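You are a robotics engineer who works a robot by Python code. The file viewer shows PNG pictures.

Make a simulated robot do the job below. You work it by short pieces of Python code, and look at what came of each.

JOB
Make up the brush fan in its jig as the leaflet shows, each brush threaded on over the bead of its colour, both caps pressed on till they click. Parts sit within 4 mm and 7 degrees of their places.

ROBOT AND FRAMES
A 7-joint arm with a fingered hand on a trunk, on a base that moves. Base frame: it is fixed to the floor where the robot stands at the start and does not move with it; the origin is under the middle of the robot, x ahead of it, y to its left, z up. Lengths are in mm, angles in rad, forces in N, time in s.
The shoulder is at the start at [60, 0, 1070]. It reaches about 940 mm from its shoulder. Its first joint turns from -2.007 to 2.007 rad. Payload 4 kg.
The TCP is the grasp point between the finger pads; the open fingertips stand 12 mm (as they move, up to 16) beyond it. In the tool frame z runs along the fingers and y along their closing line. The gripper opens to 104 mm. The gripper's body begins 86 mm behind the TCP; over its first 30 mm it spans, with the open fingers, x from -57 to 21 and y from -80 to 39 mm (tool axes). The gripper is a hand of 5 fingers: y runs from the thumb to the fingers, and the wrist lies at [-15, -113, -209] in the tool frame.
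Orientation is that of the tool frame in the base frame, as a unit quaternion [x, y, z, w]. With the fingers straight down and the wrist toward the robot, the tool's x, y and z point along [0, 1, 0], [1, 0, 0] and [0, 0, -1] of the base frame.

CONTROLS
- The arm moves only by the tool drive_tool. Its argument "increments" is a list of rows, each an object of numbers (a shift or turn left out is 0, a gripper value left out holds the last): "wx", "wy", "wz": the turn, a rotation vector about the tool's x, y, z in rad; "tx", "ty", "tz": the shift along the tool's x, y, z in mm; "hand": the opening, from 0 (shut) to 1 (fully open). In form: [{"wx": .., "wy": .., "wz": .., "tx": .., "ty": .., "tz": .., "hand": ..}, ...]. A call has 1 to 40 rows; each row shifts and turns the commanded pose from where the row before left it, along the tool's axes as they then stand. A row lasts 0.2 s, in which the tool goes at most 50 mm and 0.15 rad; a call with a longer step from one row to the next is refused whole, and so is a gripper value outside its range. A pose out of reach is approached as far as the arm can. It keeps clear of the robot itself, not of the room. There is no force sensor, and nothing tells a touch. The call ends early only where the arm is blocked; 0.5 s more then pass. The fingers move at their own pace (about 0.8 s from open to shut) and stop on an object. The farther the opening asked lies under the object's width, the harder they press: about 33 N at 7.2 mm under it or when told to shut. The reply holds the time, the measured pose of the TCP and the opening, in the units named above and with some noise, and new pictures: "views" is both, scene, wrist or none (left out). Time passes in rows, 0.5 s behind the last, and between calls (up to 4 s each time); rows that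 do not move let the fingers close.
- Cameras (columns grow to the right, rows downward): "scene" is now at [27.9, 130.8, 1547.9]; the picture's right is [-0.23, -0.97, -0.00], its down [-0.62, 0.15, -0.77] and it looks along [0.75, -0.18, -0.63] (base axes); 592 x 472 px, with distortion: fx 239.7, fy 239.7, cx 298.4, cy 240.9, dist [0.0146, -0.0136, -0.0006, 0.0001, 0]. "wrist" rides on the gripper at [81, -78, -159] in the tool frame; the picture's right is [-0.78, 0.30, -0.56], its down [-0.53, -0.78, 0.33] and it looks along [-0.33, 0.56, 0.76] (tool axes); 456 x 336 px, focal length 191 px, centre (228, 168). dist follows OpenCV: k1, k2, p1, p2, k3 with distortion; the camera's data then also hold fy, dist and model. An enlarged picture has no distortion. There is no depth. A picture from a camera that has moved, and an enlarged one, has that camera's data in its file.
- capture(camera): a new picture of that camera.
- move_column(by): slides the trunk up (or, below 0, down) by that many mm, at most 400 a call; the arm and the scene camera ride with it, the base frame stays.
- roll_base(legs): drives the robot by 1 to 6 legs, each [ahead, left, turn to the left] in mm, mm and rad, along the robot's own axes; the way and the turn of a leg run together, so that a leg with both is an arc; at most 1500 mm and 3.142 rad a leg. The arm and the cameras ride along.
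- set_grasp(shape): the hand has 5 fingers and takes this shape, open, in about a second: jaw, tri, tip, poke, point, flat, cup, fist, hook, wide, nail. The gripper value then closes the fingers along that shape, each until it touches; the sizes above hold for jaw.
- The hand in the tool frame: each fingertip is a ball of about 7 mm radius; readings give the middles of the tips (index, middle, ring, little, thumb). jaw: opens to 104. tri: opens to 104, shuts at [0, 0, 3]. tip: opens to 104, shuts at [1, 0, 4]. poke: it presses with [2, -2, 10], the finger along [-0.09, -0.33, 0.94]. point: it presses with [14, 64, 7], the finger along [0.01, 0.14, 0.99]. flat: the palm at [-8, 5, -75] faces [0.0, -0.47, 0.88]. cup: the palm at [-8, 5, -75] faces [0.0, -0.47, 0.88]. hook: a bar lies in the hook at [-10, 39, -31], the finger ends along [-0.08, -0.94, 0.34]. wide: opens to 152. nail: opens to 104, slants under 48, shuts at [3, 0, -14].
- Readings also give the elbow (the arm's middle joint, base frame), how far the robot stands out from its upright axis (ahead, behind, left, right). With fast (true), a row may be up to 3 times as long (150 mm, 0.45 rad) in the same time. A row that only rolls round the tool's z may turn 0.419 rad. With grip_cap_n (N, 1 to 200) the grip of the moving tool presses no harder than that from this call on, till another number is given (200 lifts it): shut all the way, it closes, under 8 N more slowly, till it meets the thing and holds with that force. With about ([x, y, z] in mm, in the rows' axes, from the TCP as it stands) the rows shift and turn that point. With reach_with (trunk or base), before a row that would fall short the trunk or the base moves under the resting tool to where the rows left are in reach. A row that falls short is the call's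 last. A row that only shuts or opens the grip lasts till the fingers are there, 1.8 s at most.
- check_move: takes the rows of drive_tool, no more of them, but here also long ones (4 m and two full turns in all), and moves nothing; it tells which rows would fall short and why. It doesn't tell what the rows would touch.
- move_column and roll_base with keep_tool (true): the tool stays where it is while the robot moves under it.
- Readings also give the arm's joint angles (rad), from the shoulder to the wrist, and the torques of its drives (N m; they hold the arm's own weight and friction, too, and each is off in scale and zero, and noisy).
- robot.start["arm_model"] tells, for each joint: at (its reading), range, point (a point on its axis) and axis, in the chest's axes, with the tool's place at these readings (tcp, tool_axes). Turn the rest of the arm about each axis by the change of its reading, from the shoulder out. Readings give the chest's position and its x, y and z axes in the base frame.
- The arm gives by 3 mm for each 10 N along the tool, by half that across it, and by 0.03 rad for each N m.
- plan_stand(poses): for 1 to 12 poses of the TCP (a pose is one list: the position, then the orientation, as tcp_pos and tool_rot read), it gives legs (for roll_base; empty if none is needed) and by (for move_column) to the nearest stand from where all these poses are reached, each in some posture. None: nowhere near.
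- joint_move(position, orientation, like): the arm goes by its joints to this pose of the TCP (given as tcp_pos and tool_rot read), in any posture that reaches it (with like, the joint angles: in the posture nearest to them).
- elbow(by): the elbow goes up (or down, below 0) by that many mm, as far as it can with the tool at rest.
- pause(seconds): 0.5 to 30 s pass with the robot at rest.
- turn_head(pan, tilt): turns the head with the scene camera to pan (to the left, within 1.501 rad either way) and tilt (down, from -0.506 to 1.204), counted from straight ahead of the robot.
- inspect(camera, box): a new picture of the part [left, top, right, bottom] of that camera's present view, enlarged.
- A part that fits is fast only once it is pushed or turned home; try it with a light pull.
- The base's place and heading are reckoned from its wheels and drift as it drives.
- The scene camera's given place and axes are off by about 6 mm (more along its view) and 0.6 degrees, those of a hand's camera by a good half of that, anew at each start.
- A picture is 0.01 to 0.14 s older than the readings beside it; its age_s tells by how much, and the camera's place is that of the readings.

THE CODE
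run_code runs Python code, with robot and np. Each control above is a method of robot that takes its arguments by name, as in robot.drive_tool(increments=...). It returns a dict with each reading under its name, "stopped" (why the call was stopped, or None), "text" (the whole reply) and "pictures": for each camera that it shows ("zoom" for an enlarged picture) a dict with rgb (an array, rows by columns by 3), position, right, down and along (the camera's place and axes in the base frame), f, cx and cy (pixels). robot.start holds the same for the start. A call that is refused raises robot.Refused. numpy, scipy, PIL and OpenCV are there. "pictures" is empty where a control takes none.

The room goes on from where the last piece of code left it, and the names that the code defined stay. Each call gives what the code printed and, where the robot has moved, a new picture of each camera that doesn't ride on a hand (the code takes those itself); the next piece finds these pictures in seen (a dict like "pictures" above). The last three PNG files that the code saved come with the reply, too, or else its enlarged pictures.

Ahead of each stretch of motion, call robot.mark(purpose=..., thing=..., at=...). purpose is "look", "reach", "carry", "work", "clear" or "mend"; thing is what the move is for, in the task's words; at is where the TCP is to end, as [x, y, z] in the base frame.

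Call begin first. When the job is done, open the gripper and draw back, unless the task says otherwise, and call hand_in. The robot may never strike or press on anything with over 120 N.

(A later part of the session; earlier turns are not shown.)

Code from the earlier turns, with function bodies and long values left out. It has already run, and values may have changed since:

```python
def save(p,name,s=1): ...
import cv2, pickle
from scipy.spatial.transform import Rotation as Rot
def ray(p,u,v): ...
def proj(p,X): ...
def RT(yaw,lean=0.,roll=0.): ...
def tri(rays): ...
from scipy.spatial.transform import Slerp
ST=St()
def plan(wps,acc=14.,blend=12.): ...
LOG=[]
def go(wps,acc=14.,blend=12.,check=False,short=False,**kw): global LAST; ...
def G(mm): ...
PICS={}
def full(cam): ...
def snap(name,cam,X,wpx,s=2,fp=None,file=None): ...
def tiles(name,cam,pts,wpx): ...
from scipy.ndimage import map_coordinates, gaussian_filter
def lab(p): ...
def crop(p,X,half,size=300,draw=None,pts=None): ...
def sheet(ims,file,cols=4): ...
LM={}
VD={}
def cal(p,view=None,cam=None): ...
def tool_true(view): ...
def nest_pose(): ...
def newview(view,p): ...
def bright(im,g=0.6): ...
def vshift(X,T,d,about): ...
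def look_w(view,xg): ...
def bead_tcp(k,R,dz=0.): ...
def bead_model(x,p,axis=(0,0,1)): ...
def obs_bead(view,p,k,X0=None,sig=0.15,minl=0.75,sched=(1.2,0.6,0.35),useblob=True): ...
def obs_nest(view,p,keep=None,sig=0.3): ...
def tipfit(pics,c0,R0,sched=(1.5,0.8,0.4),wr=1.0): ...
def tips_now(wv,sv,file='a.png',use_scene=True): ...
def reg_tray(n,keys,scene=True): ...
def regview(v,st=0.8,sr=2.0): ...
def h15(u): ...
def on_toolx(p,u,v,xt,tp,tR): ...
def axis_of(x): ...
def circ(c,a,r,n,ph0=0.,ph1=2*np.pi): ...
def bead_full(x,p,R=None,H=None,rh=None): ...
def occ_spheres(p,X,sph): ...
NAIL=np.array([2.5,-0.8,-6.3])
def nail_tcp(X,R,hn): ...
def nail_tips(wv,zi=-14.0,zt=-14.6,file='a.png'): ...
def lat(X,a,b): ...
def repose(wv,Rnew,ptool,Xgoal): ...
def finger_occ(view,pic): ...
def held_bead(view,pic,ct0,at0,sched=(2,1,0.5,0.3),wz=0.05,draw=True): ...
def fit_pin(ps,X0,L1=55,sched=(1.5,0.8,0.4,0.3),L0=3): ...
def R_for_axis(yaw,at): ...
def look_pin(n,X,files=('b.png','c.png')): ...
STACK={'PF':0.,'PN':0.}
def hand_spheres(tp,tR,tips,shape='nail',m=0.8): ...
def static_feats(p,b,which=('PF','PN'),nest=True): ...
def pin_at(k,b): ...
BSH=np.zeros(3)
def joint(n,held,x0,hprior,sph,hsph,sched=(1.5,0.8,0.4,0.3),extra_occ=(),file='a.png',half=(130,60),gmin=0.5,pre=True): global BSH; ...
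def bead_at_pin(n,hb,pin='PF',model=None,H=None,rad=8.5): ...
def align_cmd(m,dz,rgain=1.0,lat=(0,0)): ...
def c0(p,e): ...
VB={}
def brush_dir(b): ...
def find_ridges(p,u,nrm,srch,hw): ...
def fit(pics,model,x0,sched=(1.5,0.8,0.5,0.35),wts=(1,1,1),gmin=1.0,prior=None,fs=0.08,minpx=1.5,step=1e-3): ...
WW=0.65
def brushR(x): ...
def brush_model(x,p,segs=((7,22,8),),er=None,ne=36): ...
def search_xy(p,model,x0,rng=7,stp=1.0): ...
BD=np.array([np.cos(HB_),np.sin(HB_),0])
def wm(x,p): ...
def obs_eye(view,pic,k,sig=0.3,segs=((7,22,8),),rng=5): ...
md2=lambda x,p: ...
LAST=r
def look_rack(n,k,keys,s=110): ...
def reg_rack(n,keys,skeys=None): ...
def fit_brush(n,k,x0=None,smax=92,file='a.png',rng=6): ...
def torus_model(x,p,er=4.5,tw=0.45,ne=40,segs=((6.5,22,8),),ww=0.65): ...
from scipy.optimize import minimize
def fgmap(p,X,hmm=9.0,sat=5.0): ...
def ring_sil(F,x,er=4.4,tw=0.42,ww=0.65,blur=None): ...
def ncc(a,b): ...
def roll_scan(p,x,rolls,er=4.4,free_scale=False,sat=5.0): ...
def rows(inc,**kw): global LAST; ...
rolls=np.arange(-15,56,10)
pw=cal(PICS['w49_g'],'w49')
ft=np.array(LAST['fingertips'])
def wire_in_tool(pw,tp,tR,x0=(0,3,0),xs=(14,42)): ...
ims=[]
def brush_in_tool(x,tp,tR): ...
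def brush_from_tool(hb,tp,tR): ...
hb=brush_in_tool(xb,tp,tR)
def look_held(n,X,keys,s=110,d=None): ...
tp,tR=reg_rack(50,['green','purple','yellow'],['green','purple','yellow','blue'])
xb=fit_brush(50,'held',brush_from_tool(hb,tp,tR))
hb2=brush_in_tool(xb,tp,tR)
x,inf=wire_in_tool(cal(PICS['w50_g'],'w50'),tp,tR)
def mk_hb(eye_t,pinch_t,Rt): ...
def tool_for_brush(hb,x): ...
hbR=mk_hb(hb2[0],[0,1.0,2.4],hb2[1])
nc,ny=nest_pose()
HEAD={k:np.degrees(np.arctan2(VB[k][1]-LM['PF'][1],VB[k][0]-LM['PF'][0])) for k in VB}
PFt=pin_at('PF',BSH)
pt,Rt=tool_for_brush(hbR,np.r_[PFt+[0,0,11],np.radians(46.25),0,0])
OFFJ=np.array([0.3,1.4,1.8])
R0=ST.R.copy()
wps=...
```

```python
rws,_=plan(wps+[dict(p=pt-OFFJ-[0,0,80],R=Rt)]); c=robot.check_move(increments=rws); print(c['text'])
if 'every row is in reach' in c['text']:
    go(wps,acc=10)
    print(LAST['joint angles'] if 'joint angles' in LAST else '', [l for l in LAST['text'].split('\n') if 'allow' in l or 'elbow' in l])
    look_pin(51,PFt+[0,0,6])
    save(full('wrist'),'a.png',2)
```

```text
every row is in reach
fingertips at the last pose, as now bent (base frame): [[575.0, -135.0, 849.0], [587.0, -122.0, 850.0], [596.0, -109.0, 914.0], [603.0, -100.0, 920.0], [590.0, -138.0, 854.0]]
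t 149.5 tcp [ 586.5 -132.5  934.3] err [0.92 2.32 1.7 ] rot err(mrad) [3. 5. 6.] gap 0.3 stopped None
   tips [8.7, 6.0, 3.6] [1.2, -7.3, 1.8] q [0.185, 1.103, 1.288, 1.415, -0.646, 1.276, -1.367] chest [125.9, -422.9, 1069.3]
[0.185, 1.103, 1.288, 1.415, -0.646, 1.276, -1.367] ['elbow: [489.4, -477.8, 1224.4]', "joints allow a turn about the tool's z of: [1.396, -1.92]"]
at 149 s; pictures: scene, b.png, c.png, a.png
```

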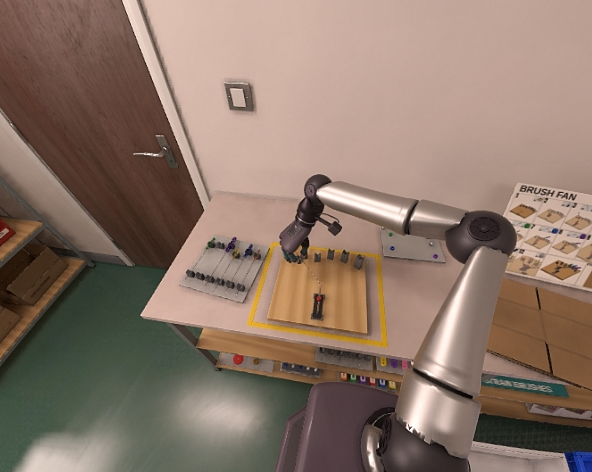

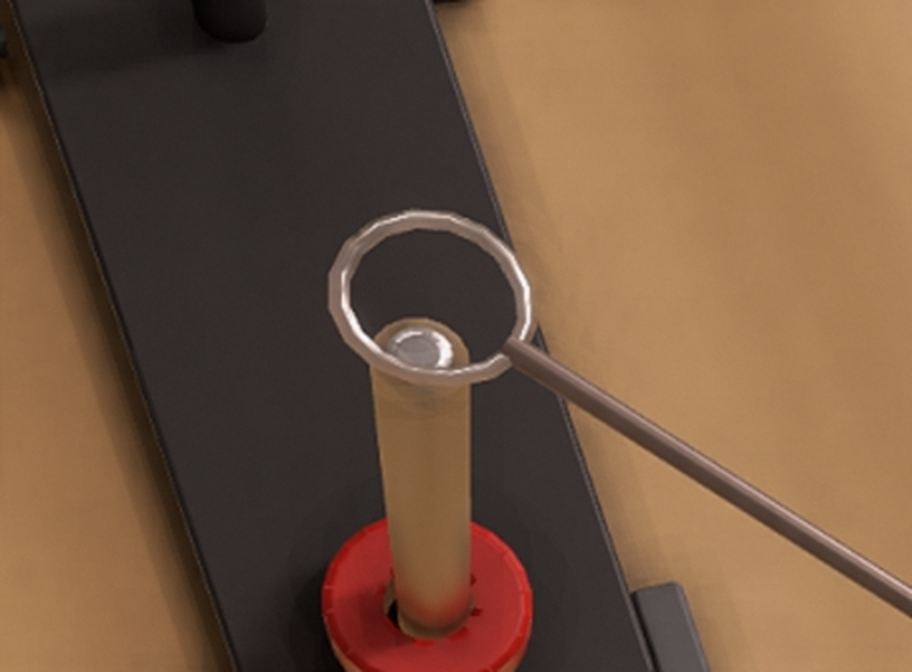

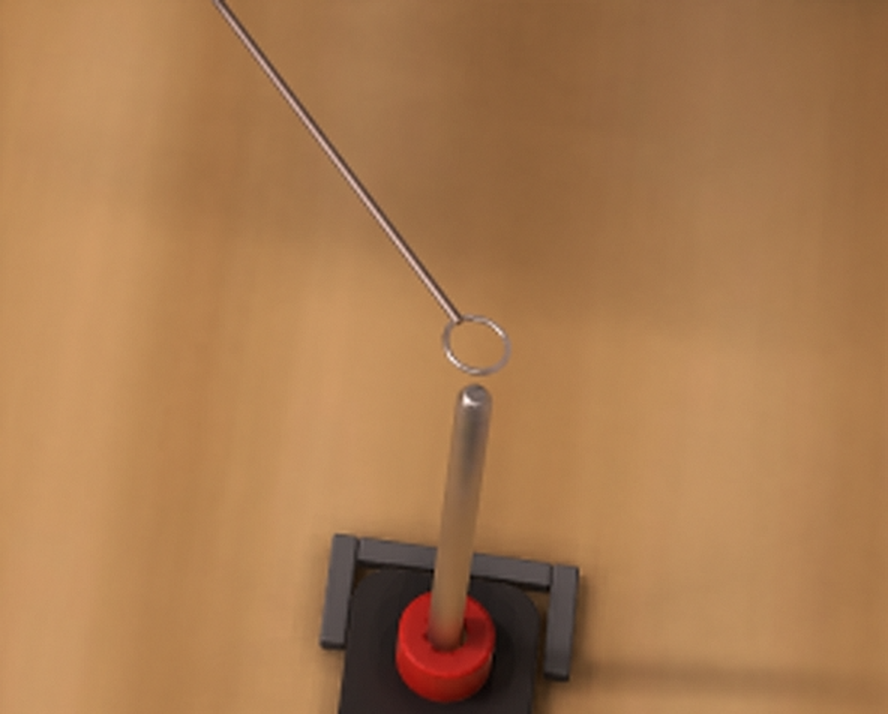

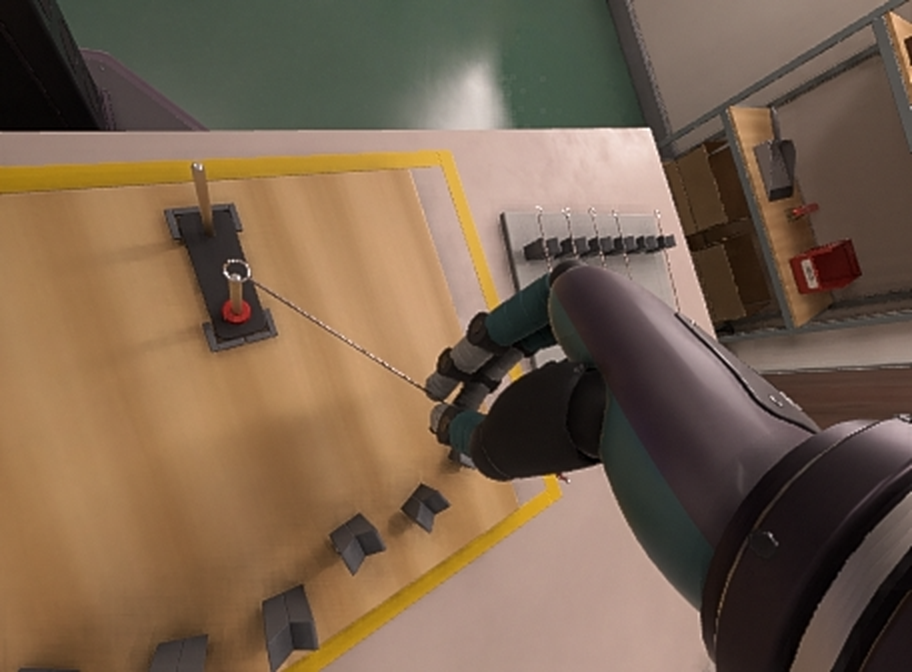

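```python
def reg_pin(n,sph=(),gmin=0.5):
    """registers both cameras on the nest and the pins; returns the corrected pictures and the true tool"""
    global BSH
    wv,sv='w%d'%n,'s%d'%n; VD[wv]=np.zeros(6); VD[sv]=np.zeros(6); ps=[]
    for nm,v,vi in ((wv+'_g',wv,0),(sv+'_g',sv,1),(wv+'_n',wv,0),(sv+'_n',sv,1)):
        q=cal(PICS[nm],v); q['vi']=vi; q['gmin']=gmin; ps.append(q)
    tp,tR=tool_true(wv); about=LM['PF']
    def sh(X,T,d,p): return vshift(X,T,d[:6] if p['vi']==0 else d[6:9],about)
    for p in ps:
        X,T=static_feats(p,BSH); p['sw']=1.0*~occ_spheres(p,X,list(sph))
    def mds(d,p): X,T=static_feats(p,d[9:12]); return sh(X,T,d,p)+(p['sw'],)
    pri=lambda d:np.r_[d[:3]/1.0*0.08,d[3:6]/2.0*0.08,d[6:9]/0.4*0.08,(d[9:12]-BSH)/0.3*0.08]
    d,inf0=fit(ps[2:],mds,np.r_[np.zeros(9),BSH],sched=(3.0,1.5,0.7),prior=pri)
    d,inf0=fit(ps,mds,d,sched=(0.6,0.35),prior=pri); BSH=d[9:12].copy()
    Rw=Rot.from_rotvec(d[3:6]*1e-3).as_matrix(); back=lambda X:(X-about-d[:3])@Rw+about
    def fix(p):
        q=dict(p)
        if p.get('cam','scene')=='wrist': q.update(position=back(p['position']),right=Rw.T@p['right'],down=Rw.T@p['down'],along=Rw.T@p['along'])
        else: q.update(position=p['position']-d[6:9])
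        return q
    print('reg',d.round(2),inf0['per'],'tool-cmd',back(tp)-ST.p)
    return [fix(p) for p in ps],back(tp),Rw.T@tR,fix
def fgmap(p,X,hmm=9.0,sat=5.0):
    u=proj(p,X); sc=np.linalg.norm(proj(p,X+np.array(p['right']))-u); h=int(hmm*sc*1.15)+4
    L=lab(p); H,W=L.shape[:2]; x0,x1,y0,y1=max(int(u[0])-h,0),min(int(u[0])+h,W),max(int(u[1])-h,0),min(int(u[1])+h,H)
    A=L[y0:y1,x0:x1].astype(np.float32); k=int(sc*1.3)*2+3
    bg=np.stack([cv2.medianBlur(np.ascontiguousarray(np.clip(A[...,c]*2+(0 if c==0 else 128),0,255).astype(np.uint8)),k).astype(np.float32)/2-(0 if c==0 else 64) for c in range(3)],-1); dev=np.linalg.norm(A-bg,axis=2)
    yy,xx=np.mgrid[y0:y1,x0:x1]; o=np.array(p['position']); st=2 if sc>8 else 1; fg=1-np.exp(-(dev/sat)**2)
    if st==2: fg=gaussian_filter(fg,0.6)[::2,::2]; yy=yy[::2,::2]; xx=xx[::2,::2]
    d=np.array(p['right'])*((xx-p['cx'])/p['f'])[...,None]+np.array(p['down'])*((yy-p['cy'])/p['f'])[...,None]+np.array(p['along']); d/=np.linalg.norm(d,axis=2)[...,None]
    return dict(fg=fg,d=d,o=o,sc=sc/st)
def ring_fit(ps,x0,rng=6,er=4.27,sat=6.0):
    """eye's middle and roll from the ring's silhouette in the pictures ps"""
    md=lambda x,p:brush_model(x,p,((6,14,6),)); xs=[search_xy(p,md,x0,rng=rng)[0] for p in ps]
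    X,e=tri([ray(p,*proj(p,x[:3])) for p,x in zip(ps,xs)]); Fs=[fgmap(p,x[:3],6.5,sat) for p,x in zip(ps,xs)]
    def f(v):
        xx=np.r_[v[:3],x0[3:5],v[3]*0.5]; return -sum(ncc(ring_sil(F,xx,er),F['fg']) for F in Fs)
    v=np.r_[X,x0[5]*2]; s=minimize(f,v,method='Nelder-Mead',options=dict(xatol=0.015,fatol=2e-4,initial_simplex=v+np.vstack([np.zeros(4),np.eye(4)*0.3])))
    x=np.r_[s.x[:3],x0[3:5],s.x[3]*0.5]; print('ring',x[:3],'roll',round(np.degrees(x[5]),1),'ncc',[round(ncc(ring_sil(F,x,er),F['fg']),2) for F in Fs],'rays',e); return x
def eye_at_pin(n,hb,rng=5):
    ps,tp,tR,fix=reg_pin(n); x0=brush_from_tool(hb,tp,tR); x=ring_fit(ps[:2],x0,rng=rng); P=pin_at('PF',BSH)
    print('eye - pin tip',x[:3]-P,'eye in tool',tR.T@(x[:3]-tp),'expected',hb[0])
    t=np.linspace(0,2*np.pi,24); C=x[:3]+4.27*(np.outer(np.cos(t),brushR(x)[:,0])+np.outer(np.sin(t),brushR(x)[:,1]))
    sheet([crop(p,(x[:3]+P)/2,h,600,draw=np.vstack([C,static_feats(p,BSH)[0]])) for p,h in zip(ps[:2],(120,70))],'a.png',2)
    return dict(x=x,tp=tp,tR=tR,pin=P,ps=ps,fix=fix)
m=eye_at_pin(51,hbR)
pg=m['fix'](cal(snap('w51_p','wrist',m['tp']+m['tR']@[15,0,0],76,file='b.png'),'w51')); x,inf=wire_in_tool(pg,m['tp'],m['tR']); print('wire y at z=3, slope',x,inf['per'])
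```

```text
reg [-0.52 -0.24 -1.65 -1.43  4.56  2.1   0.3  -0.12 -0.55 -0.15  0.59  0.13] [(50, 152), (72, 152), (130, 152), (137, 152)] tool-cmd [0.87 1.54 3.47]
ring [ 509.11 -213.44  932.65] roll 6.8 ncc [np.float64(0.66), np.float64(0.83)] rays [0.01, 0.01]
eye - pin tip [ 0.46  0.71 11.83] eye in tool [111.41   2.29   1.2 ] expected [111.27   1.81   1.03]
wire y at z=3, slope [0.76 3.   0.02] [(16, 16)]
at 149 s; pictures: a.png, b.png
```

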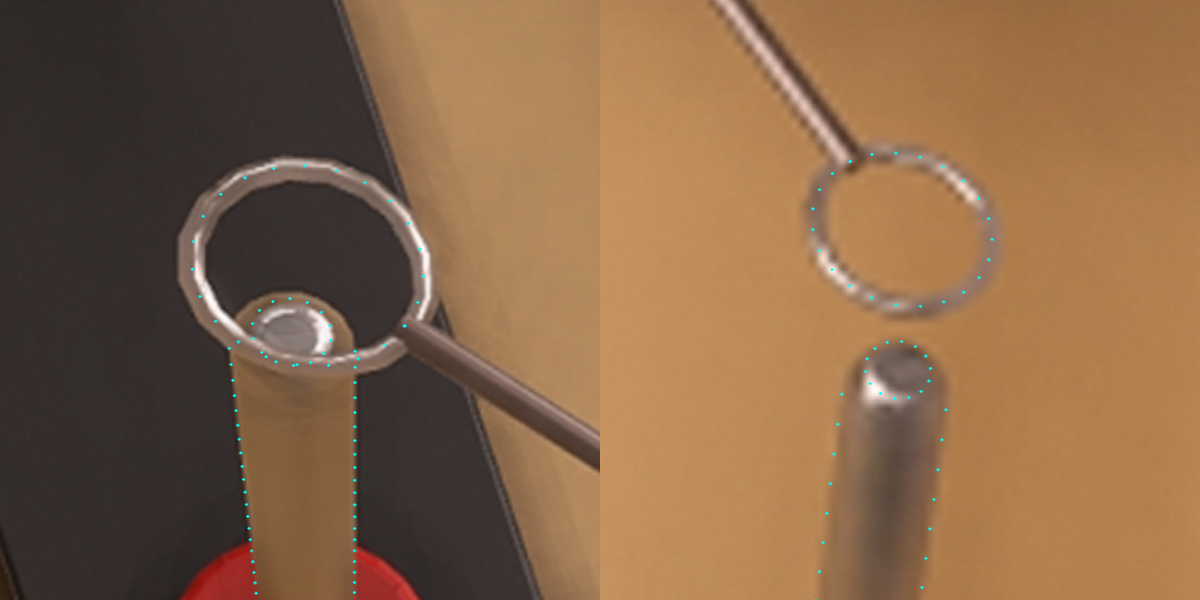

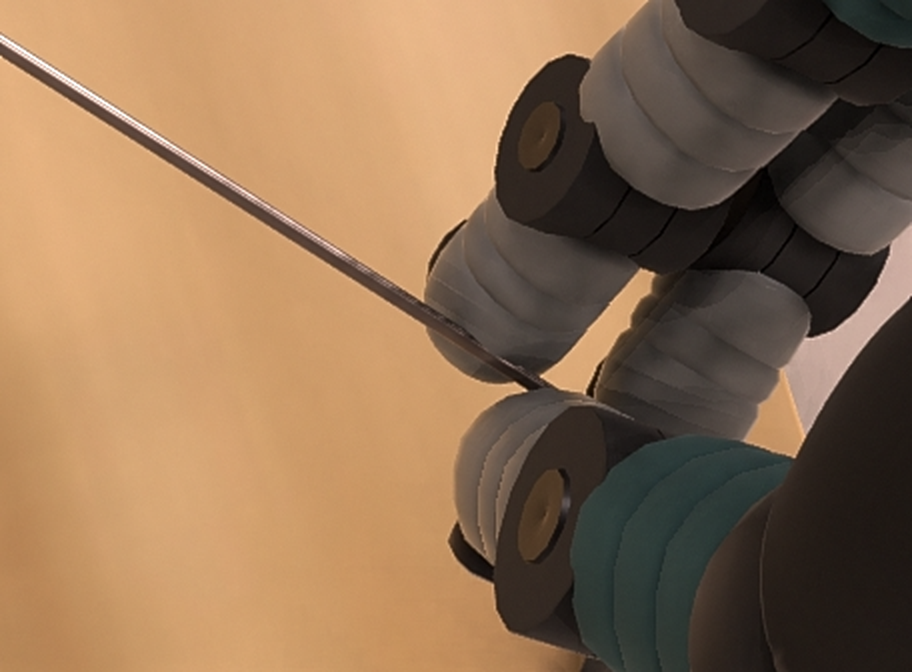

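```python
d=m['pin']-m['x'][:3]
pinch=m['tp']+m['tR']@[0,0.8,2.6]; v=pinch-m['x'][:3]; print('heading',np.degrees(np.arctan2(v[1],v[0])),'pitch',np.degrees(v[2]/111))
robot.mark(purpose='carry',thing='red brush',at=[586,-133,856])
go([dict(p=ST.p+d+[0,0,4],v=6),dict(p=ST.p+d+[0,0,-7],v=4)],blend=1.5)
look_pin(52,PFt+[0,0,-5])
snap('s52_h','scene',VB['red']+[0,0,20],60,file='a.png',s=1.5)
```

```text
heading 46.11724291612023 pitch 0.35888939319265806
t 150.8 tcp [ 584.9 -133.7  916.1] err [-0.21  1.83  2.33] rot err(mrad) [2. 4. 6.] gap 0.3 stopped None
   tips [8.7, 6.0, 3.6] [1.2, -7.3, 1.8] q [0.183, 1.124, 1.264, 1.433, -0.661, 1.243, -1.372] chest [126.0, -422.8, 1069.3]
at 151 s; pictures: scene, b.png, c.png, a.png
```

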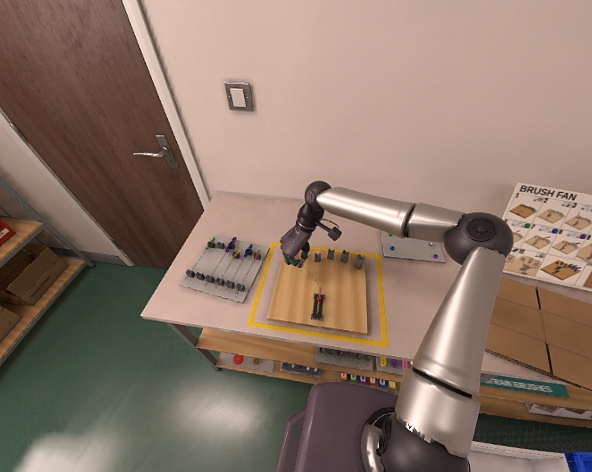

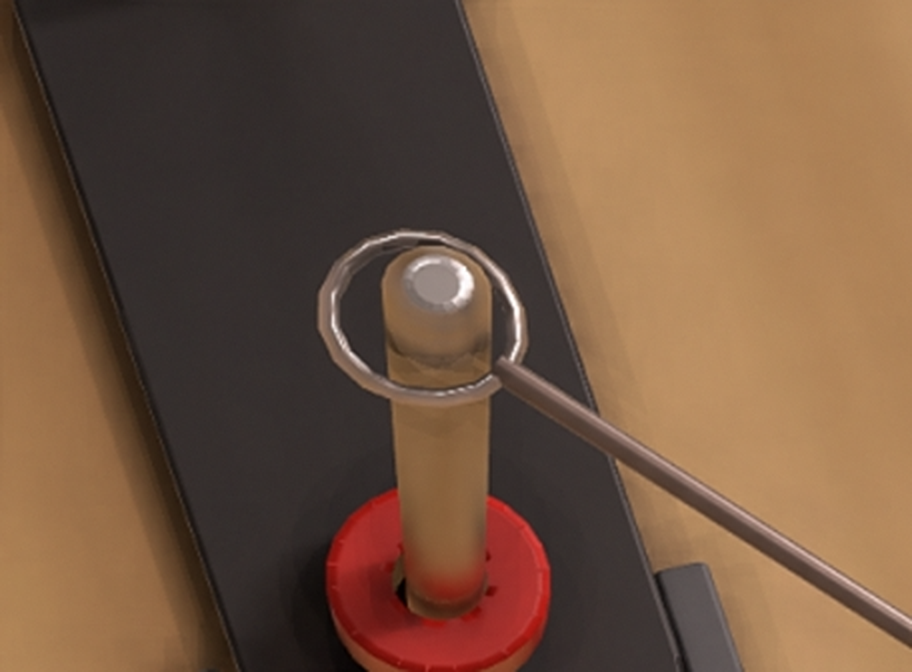

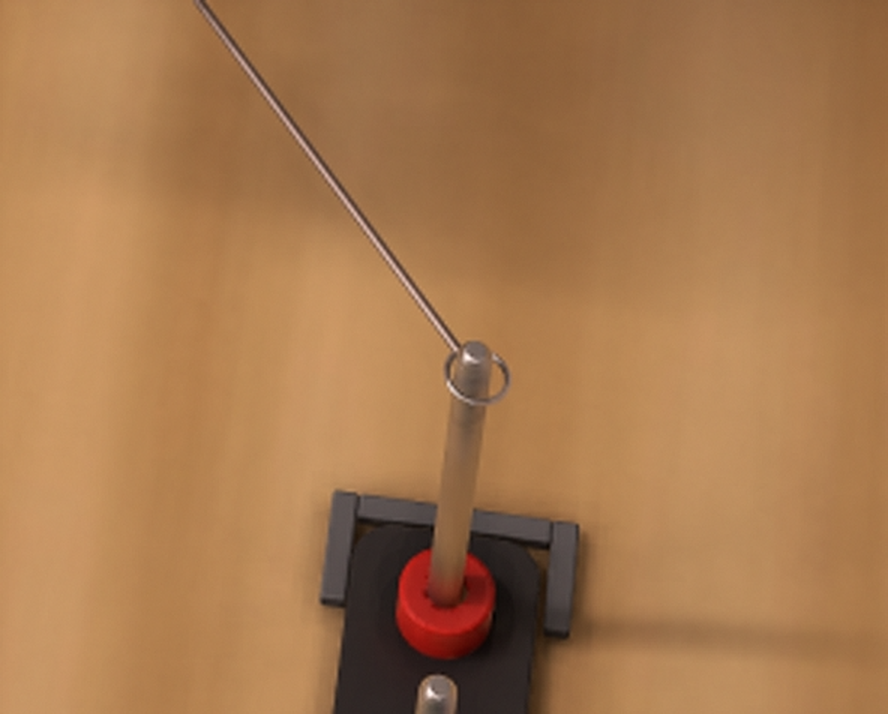

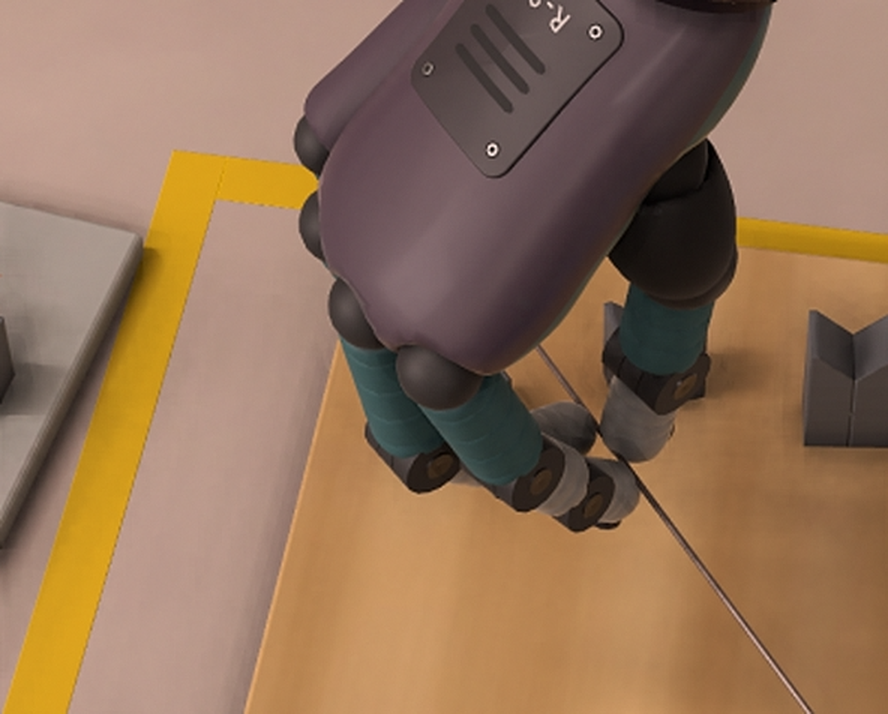

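```python
hbR=(m['tR'].T@(m['x'][:3]-m['tp']),hbR[1])
m=eye_at_pin(52,hbR,rng=2)
d=m['pin']-m['x'][:3]; d[2]=854.6-m['x'][2]; print(d)
if np.hypot(*d[:2])<1.6 and -66<d[2]<-56:
    go([dict(p=ST.p+[d[0]*0.8,d[1]*0.8,-10],v=8),dict(p=ST.p+[d[0]*0.8,d[1]*0.8,d[2]+10],v=14),dict(p=ST.p+[d[0]*0.8,d[1]*0.8,d[2]],v=5)],blend=2,acc=6)
    look_pin(53,np.r_[PFt[:2],856]); snap('s53_h','scene',VB['red']+[0,0,5],60,file='a.png',s=1.5)
```

```text
reg [-0.23  0.16 -0.08  0.8   5.36 -0.01  0.21 -0.15 -0.52 -0.06  0.6   0.13] [(53, 152), (87, 152), (125, 152), (135, 152)] tool-cmd [1.23 0.54 3.26]
ring [ 508.65 -214.89  914.54] roll 6.4 ncc [np.float64(0.65), np.float64(0.72)] rays [0.03, 0.03]
eye - pin tip [-0.09 -0.77 -6.29] eye in tool [111.45   2.53   0.44] expected [111.41   2.29   1.2 ]
[  0.09   0.77 -59.94]
t 155.7 tcp [ 584.2 -130.5  856. ] err [-0.98  4.41  2.17] rot err(mrad) [2. 4. 6.] gap 0.1 stopped None
   tips [9.1, 5.0, 3.8] [1.4, -5.1, 3.1] q [0.161, 1.213, 1.196, 1.457, -0.728, 1.143, -1.377] chest [126.0, -422.8, 1069.0]
at 156 s; pictures: scene, b.png, c.png, a.png
```

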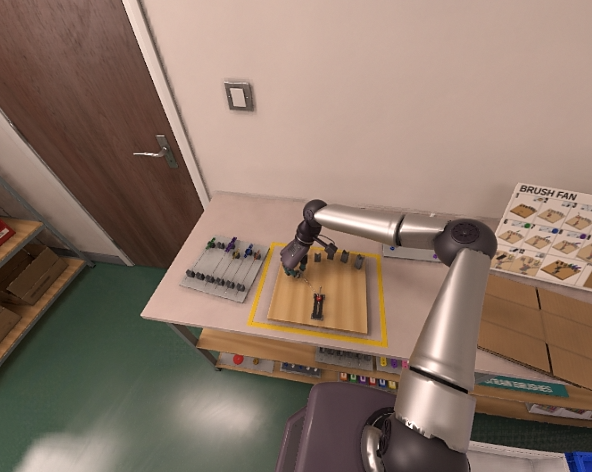

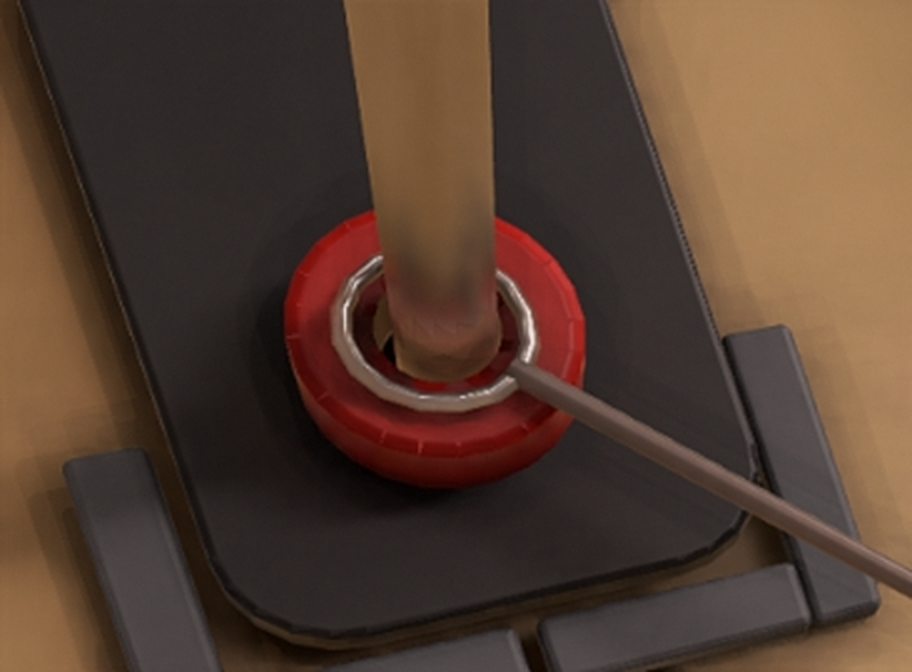

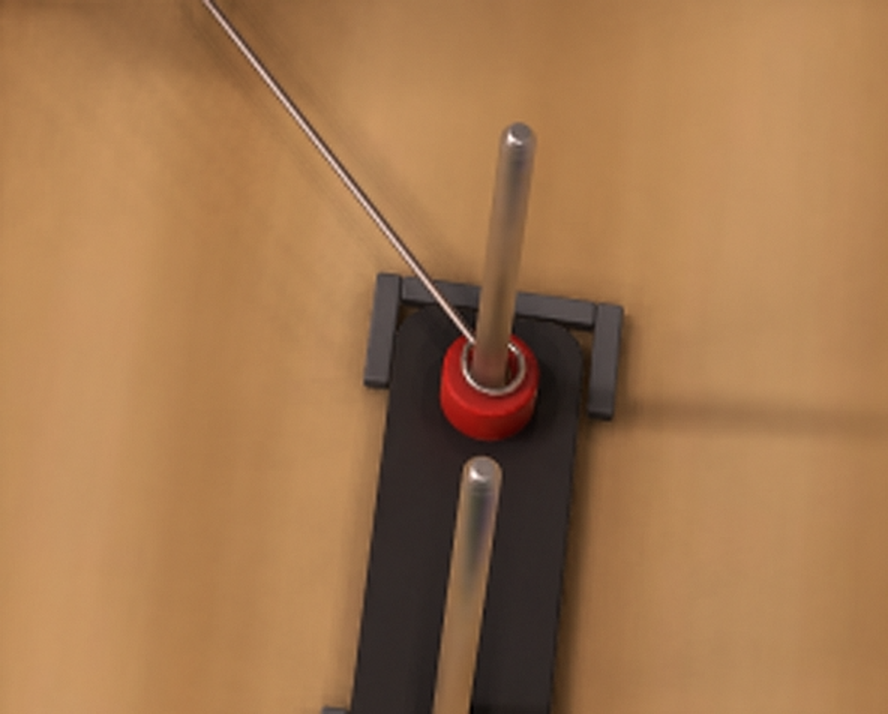

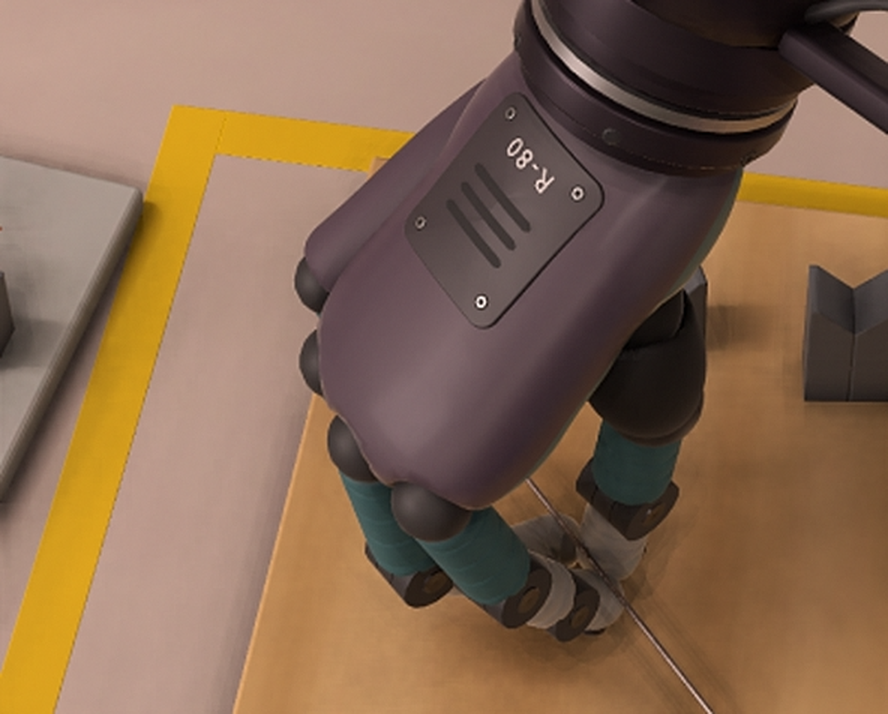

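```python
ps,tp,tR,fix=reg_pin(53); print(tp)
pg=fix(cal(snap('w53_p','wrist',tp+tR@[-10,0,0],130,file='b.png'),'w53'))
x=ring_fit(ps[:2],brush_from_tool(hbR,tp,tR),rng=2); print(tR.T@(x[:3]-tp))
pg=fix(cal(snap('w53_p2','wrist',tp+tR@[15,0,0],76),'w53'))
xx,inf=wire_in_tool(pg,tp,tR); print('wire y at z=3, slope',xx,inf['per'])
save(full('wrist'),'a.png',2)
```

```text
reg [-0.81  0.73  0.48  1.8   5.53 -0.76  0.34 -0.07 -0.64 -0.09  0.52  0.18] [(37, 152), (119, 152), (96, 152), (135, 152)] tool-cmd [-0.95  2.96  2.62]
[ 584.24 -131.95  856.45]
ring [ 509.63 -214.68  852.68] roll 3.5 ncc [np.float64(0.37), np.float64(0.45)] rays [0.33, 0.33]
[111.43  -1.12   2.62]
wire y at z=3, slope [ 1.84  3.   -0.06] [(10, 16)]
at 156 s; pictures: b.png, a.png
```

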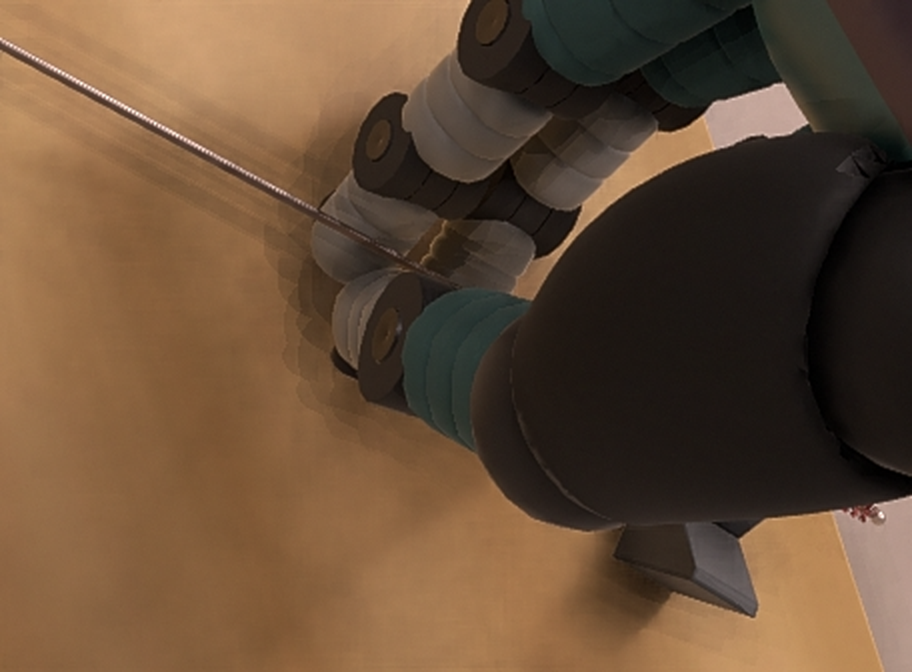

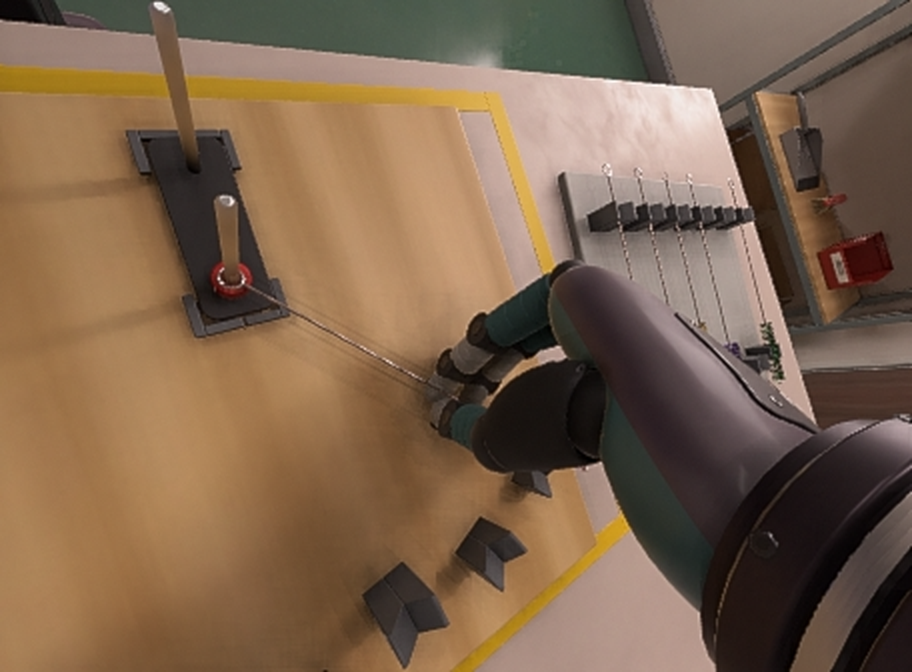

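```python
robot.mark(purpose='clear',thing='red brush',at=[590,-140,935])
rows([dict(hand=G(4)),dict(hand=G(9)),dict(hand=G(16)),dict(hand=G(20))])
snap('w54_p','wrist',tp+tR@[-10,0,0],130,file='b.png')
snap('w54_e','wrist',np.r_[PFt[:2],856],60,file='a.png')
snap('s54_h','scene',VB['red']+[-20,-20,5],60,file='c.png',s=1.5)
```

```text
t 157.6 tcp [ 584.3 -130.6  856.1] err [-0.88  4.31  2.27] rot err(mrad) [3. 5. 7.] gap 17.7 stopped None
   tips [7.7, 16.7, 3.9] [-0.5, -17.7, 2.4] q [0.161, 1.213, 1.197, 1.457, -0.726, 1.143, -1.377] chest [126.0, -422.8, 1069.0]
[[7.7, 16.7, 3.9], [-8.4, 17.1, 3.6], [-24.3, -7.2, -55.8], [-37.2, -8.3, -61.7], [-0.5, -17.7, 2.4]]
at 158 s; pictures: scene, b.png, a.png, c.png
```

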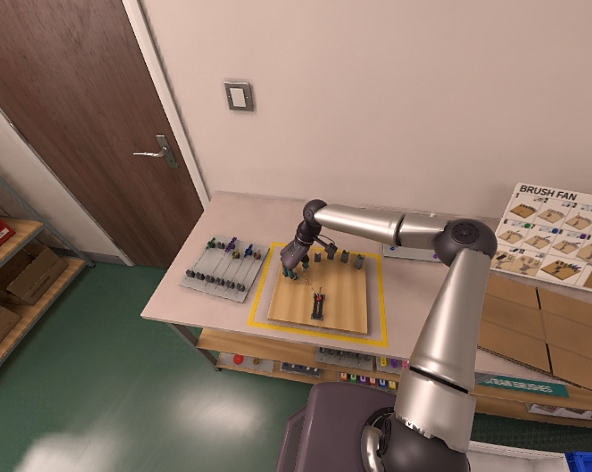

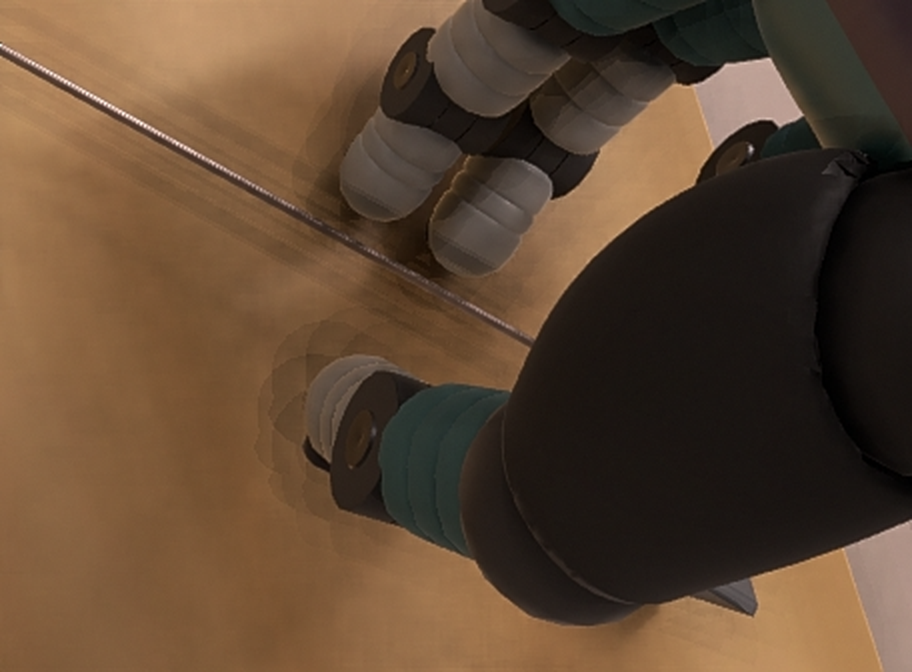

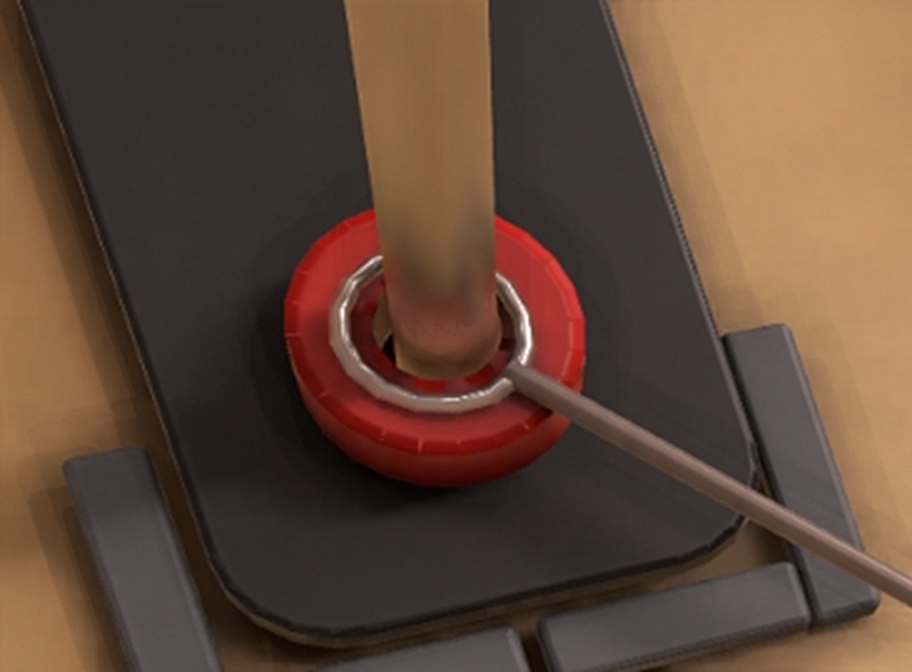

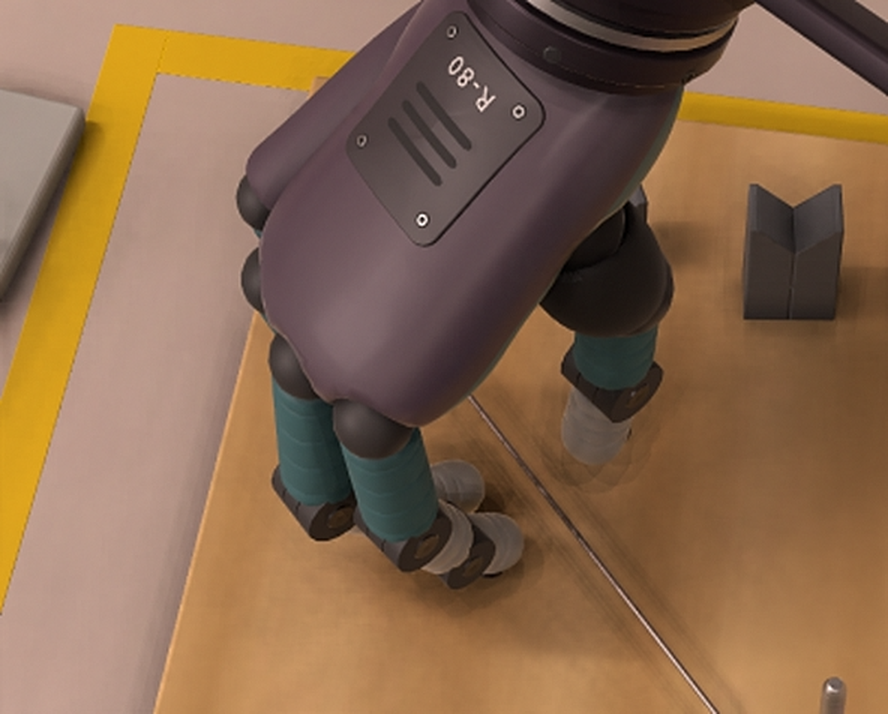

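```python
STACK['PF']=9.4
def desc(R):
    yaw=np.degrees(np.arctan2(R[1,1],R[0,1])); e=Rot.from_matrix(RT(yaw).T@R).as_euler('YXZ',degrees=True); return round(yaw,1),e.round(1)
for i,l in enumerate(LOG[-30:]):
    print(l[3]['clock'],l[0].round(1),desc(l[1]),round(l[2]*104,1),l[3].get('shape'),np.round(np.array(l[3]['tcp_pos'])-l[0],1),l[3]['joint angles'])
snap('tray55','scene',[900,-490,835],98,file='a.png',s=1.7)
print([k for k in PICS if k.startswith(('w3','w4'))])
print(NAIL,{k:LM[k] for k in LM if not k.startswith('eye')})
```

```text
68.9 [ 485.1 -215.3  914.6] (np.float64(4.8), array([-4.3, -2.5,  0.2])) 0.0 tip [-0.1  2.1  0.1] [-0.513, 0.225, 0.333, 2.344, -1.475, 0.567, 2.021]
69.8 [ 485.1 -215.3  915.5] (np.float64(4.8), array([-4.3, -2.5,  0.2])) 0.0 tip [-0.2  3.7  0.7] [-0.513, 0.223, 0.335, 2.344, -1.47, 0.569, 2.018]
74.0 [ 488.1 -217.3  955.5] (np.float64(4.8), array([-4.3, -2.5,  0.2])) 0.0 tip [-0.3  4.   2. ] [-0.475, 0.094, 0.356, 2.307, -1.196, 0.569, 1.712]
79.1 [ 974.5 -498.7  868.9] (np.float64(-45.0), array([15.,  0.,  0.])) 24.0 tip [ 0.4  3.8 -0.5] [0.106, 1.246, 0.103, 0.651, -0.534, 0.649, 1.098]
81.6 [ 971.8 -498.4  839.4] (np.float64(-45.5), array([15. , -1.9, -0.5])) 24.0 tip [1.5 3.3 3. ] [0.072, 1.262, 0.023, 0.716, -0.567, 0.552, 1.208]
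84.1 [ 971.8 -499.   836.8] (np.float64(-45.1), array([15. , -0.5, -0.1])) 24.0 tip [2.2 4.8 4.1] [0.091, 1.281, 0.065, 0.67, -0.546, 0.59, 1.147]
86.4 [ 971.5 -499.4  838.1] (np.float64(-44.5), array([15. ,  1.9,  0.5])) 24.0 tip [2.7 5.2 2.5] [0.112, 1.295, 0.108, 0.634, -0.52, 0.628, 1.086]
87.7 [ 971.5 -499.4  838.1] (np.float64(-44.5), array([15. ,  1.9,  0.5])) 0 tip [2.5 4.9 2.7] [0.113, 1.295, 0.108, 0.632, -0.52, 0.632, 1.086]
91.4 [ 971.5 -499.4  860.1] (np.float64(-44.5), array([15. ,  1.9,  0.5])) 0.0 tip [ 0.6  5.7 -0.8] [0.115, 1.26, 0.115, 0.644, -0.511, 0.656, 1.07]
96.0 [ 968. -497.  872.] (np.float64(-38.0), array([0., 0., 0.])) 24.0 nail [2.2 6.1 0.7] [0.044, 1.339, 0.082, 0.428, -0.569, 0.897, 0.874]
104.1 [ 969.8 -498.3  838.9] (np.float64(-61.7), array([10. ,  1.9,  0.3])) 24.0 nail [ 3.4  5.3 -1. ] [0.012, 1.445, -0.002, 0.314, -0.543, 0.997, 1.337]
107.7 [ 968.2 -496.9  826.2] (np.float64(-63.0), array([10.1,  5.3,  0.9])) 20.0 nail [ 3.2  4.1 -1.4] [0.026, 1.545, 0.038, 0.133, -0.499, 1.098, 1.283]
110.0 [ 968.2 -496.9  826.2] (np.float64(-63.0), array([10.1,  5.3,  0.9])) 0 nail [ 2.4  5.7 -0.2] [0.026, 1.538, 0.037, 0.148, -0.499, 1.091, 1.286]
110.9 [ 968.2 -496.9  834.2] (np.float64(-63.0), array([10.1,  5.3,  0.9])) 0.0 nail [ 2.8  5.2 -0.6] [0.026, 1.52, 0.037, 0.159, -0.499, 1.098, 1.283]
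118.6 [ 509.7 -215.5  926.9] (np.float64(108.0), array([14.1,  8. ,  2. ])) 0.0 nail [0.1 3.  3.4] [0.527, 1.052, 1.34, 1.758, -0.51, 1.112, -0.897]
122.0 [ 508.6 -215.9  919.3] (np.float64(108.4), array([17.8,  5.2,  1.7])) 0.0 nail [1.  0.8 3.5] [0.524, 1.11, 1.325, 1.719, -0.478, 1.15, -0.927]
122.7 [ 507.3 -215.1  917.3] (np.float64(108.4), array([17.8,  5.2,  1.7])) 0.0 nail [0.8 1.3 3.2] [0.524, 1.112, 1.323, 1.726, -0.482, 1.143, -0.927]
124.1 [ 507.6 -214.4  910.3] (np.float64(108.4), array([17.8,  5.2,  1.7])) 0.0 nail [0.3 1.2 2.3] [0.515, 1.122, 1.309, 1.726, -0.489, 1.129, -0.929]
130.7 [ 507.6 -214.7  849.3] (np.float64(108.4), array([17.8,  5.2,  1.7])) 0.0 nail [-0.3  2.4  1.5] [0.478, 1.22, 1.21, 1.737, -0.572, 1.031, -0.956]
132.1 [ 507.6 -214.7  849.3] (np.float64(108.4), array([17.8,  5.2,  1.7])) 22.0 nail [-0.5  2.8  1.8] [0.478, 1.22, 1.21, 1.738, -0.572, 1.03, -0.956]
136.0 [562.7 192.  898.1] (np.float64(88.4), array([0., 0., 0.])) 22.0 nail [-2.8  1.7  2.6] [-0.546, 1.253, 0.984, 0.859, -0.672, 0.768, -0.431]
140.9 [565.6 193.2 847.5] (np.float64(87.9), array([-0.3, -0. ,  0. ])) 16.0 tri [-2.9  2.8  4.2] [-0.555, 1.323, 0.948, 0.862, -0.684, 0.684, -0.443]
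142.4 [565.6 193.  845.9] (np.float64(87.9), array([-0.3, -0. ,  0. ])) 0.0 tri [-1.9  2.8  2.3] [-0.553, 1.326, 0.946, 0.862, -0.684, 0.681, -0.445]
143.7 [565.6 193.  845.9] (np.float64(87.9), array([-0.3, -0. ,  0. ])) 12.0 tri [-1.9  2.8  2.3] [-0.553, 1.326, 0.946, 0.862, -0.684, 0.681, -0.445]
145.4 [565.6 193.  847.7] (np.float64(87.9), array([-0.3, -0. ,  0. ])) 0.6 tri [-1.8  2.4  3.5] [-0.553, 1.323, 0.946, 0.862, -0.684, 0.684, -0.445]
146.4 [565.6 193.  859.7] (np.float64(87.9), array([-0.3, -0. ,  0. ])) 0.6 tri [-1.5  1.3  3.5] [-0.548, 1.318, 0.976, 0.859, -0.712, 0.709, -0.429]
149.5 [ 585.6 -134.8  932.6] (np.float64(136.7), array([-0.6, 13.5, -0.1])) 0.6 tri [0.9 2.3 1.7] [0.185, 1.103, 1.288, 1.415, -0.646, 1.276, -1.367]
150.8 [ 585.1 -135.5  913.8] (np.float64(136.7), array([-0.6, 13.5, -0.1])) 0.6 tri [-0.2  1.8  2.3] [0.183, 1.124, 1.264, 1.433, -0.661, 1.243, -1.372]
155.7 [ 585.2 -134.9  853.8] (np.float64(136.7), array([-0.6, 13.5, -0.1])) 0.6 tri [-1.   4.4  2.2] [0.161, 1.213, 1.196, 1.457, -0.728, 1.143, -1.377]
157.6 [ 585.2 -134.9  853.8] (np.float64(136.7), array([-0.6, 13.5, -0.1])) 20.0 tri [-0.9  4.3  2.3] [0.161, 1.213, 1.197, 1.457, -0.726, 1.143, -1.377]
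['w3_yellow', 'w3_orange', 'w3_red', 'w3_green', 'w3_blue', 'w3_purple', 'w3_black', 'w3_pin1top', 'w3_pin2top', 'w3_tubetop', 'w3_full', 'w3_tray', 'w3_f0', 'w3_f4', 'w4_black', 'w4_blue', 'w4_green', 'w4_orange', 'w4_purple', 'w4_red', 'w4_yellow', 'w4_pin1top', 'w4_pin2top', 'w4_full', 'w4_g', 'w4_f0', 'w4_f4', 'w30_yellow', 'w30_orange', 'w30_black', 'w30_full', 'w30_f0', 'w30_f4', 'w31_yellow', 'w31_orange', 'w31_black', 'w31_full', 'w31_g', 'w32_g', 'w33_g', 'w33_yellow', 'w33_orange', 'w33_black', 'w33_full', 'w33_g2', 'w33_f0', 'w33_f4', 'w34_yellow', 'w34_orange', 'w34_black', 'w34_full', 'w34_g', 'w34_f0', 'w34_f4', 'w35_yellow', 'w35_orange', 'w35_black', 'w35_full', 'w35_f0', 'w35_f4', 'w35_g', 'w36_g', 'w37_g', 'w38_g', 'w39_g', 'w39_n', 'w40_g', 'w40_n', 'w41_g', 'w41_n', 'w42_g', 'w42_n', 'w43_g', 'w43_n', 'w45_red', 'w45_yellow', 'w45_green', 'w45_blue', 'w45_purple', 'w45_full', 'w46_red', 'w46_yellow', 'w46_green', 'w46_purple', 'w46_full', 'w46_g', 'w47_green', 'w47_red', 'w47_purple', 'w47_yellow', 'w47_full', 'w47_g', 'w47_m', 'w48_green', 'w48_red', 'w48_purple', 'w48_yellow', 'w48_full', 'w48_g', 'w48_m', 'w49_green', 'w49_red', 'w49_purple', 'w49_yellow', 'w49_full', 'w49_g', 'w49_m']
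[ 2.5 -0.8 -6.3] {'black': array([ 899.03, -549.77,  837.29]), 'blue': array([ 794.24, -439.07,  837.27]), 'green': array([ 866.23, -432.12,  837.28]), 'orange': array([ 976.96, -467.51,  837.27]), 'purple': array([ 795.31, -592.68,  837.29]), 'red': array([ 971.42, -492.6 ,  836.78]), 'yellow': array([ 970.06, -394.31,  837.31]), 'pin1top': array([ 857.45, -492.29,  909.71]), 'pin2top': array([ 815.07, -518.96,  909.71]), 'n1': array([ 525.99, -194.15,  842.23]), 'n2': array([ 530.01, -231.05,  842.23]), 'n3': array([ 439.4 , -203.6 ,  842.23]), 'n4': array([ 443.41, -240.51,  842.23]), 'PF': array([ 508.8 , -214.86,  920.83]), 'PN': array([ 459.21, -219.96,  920.83])}
at 158 s; pictures: a.png
```

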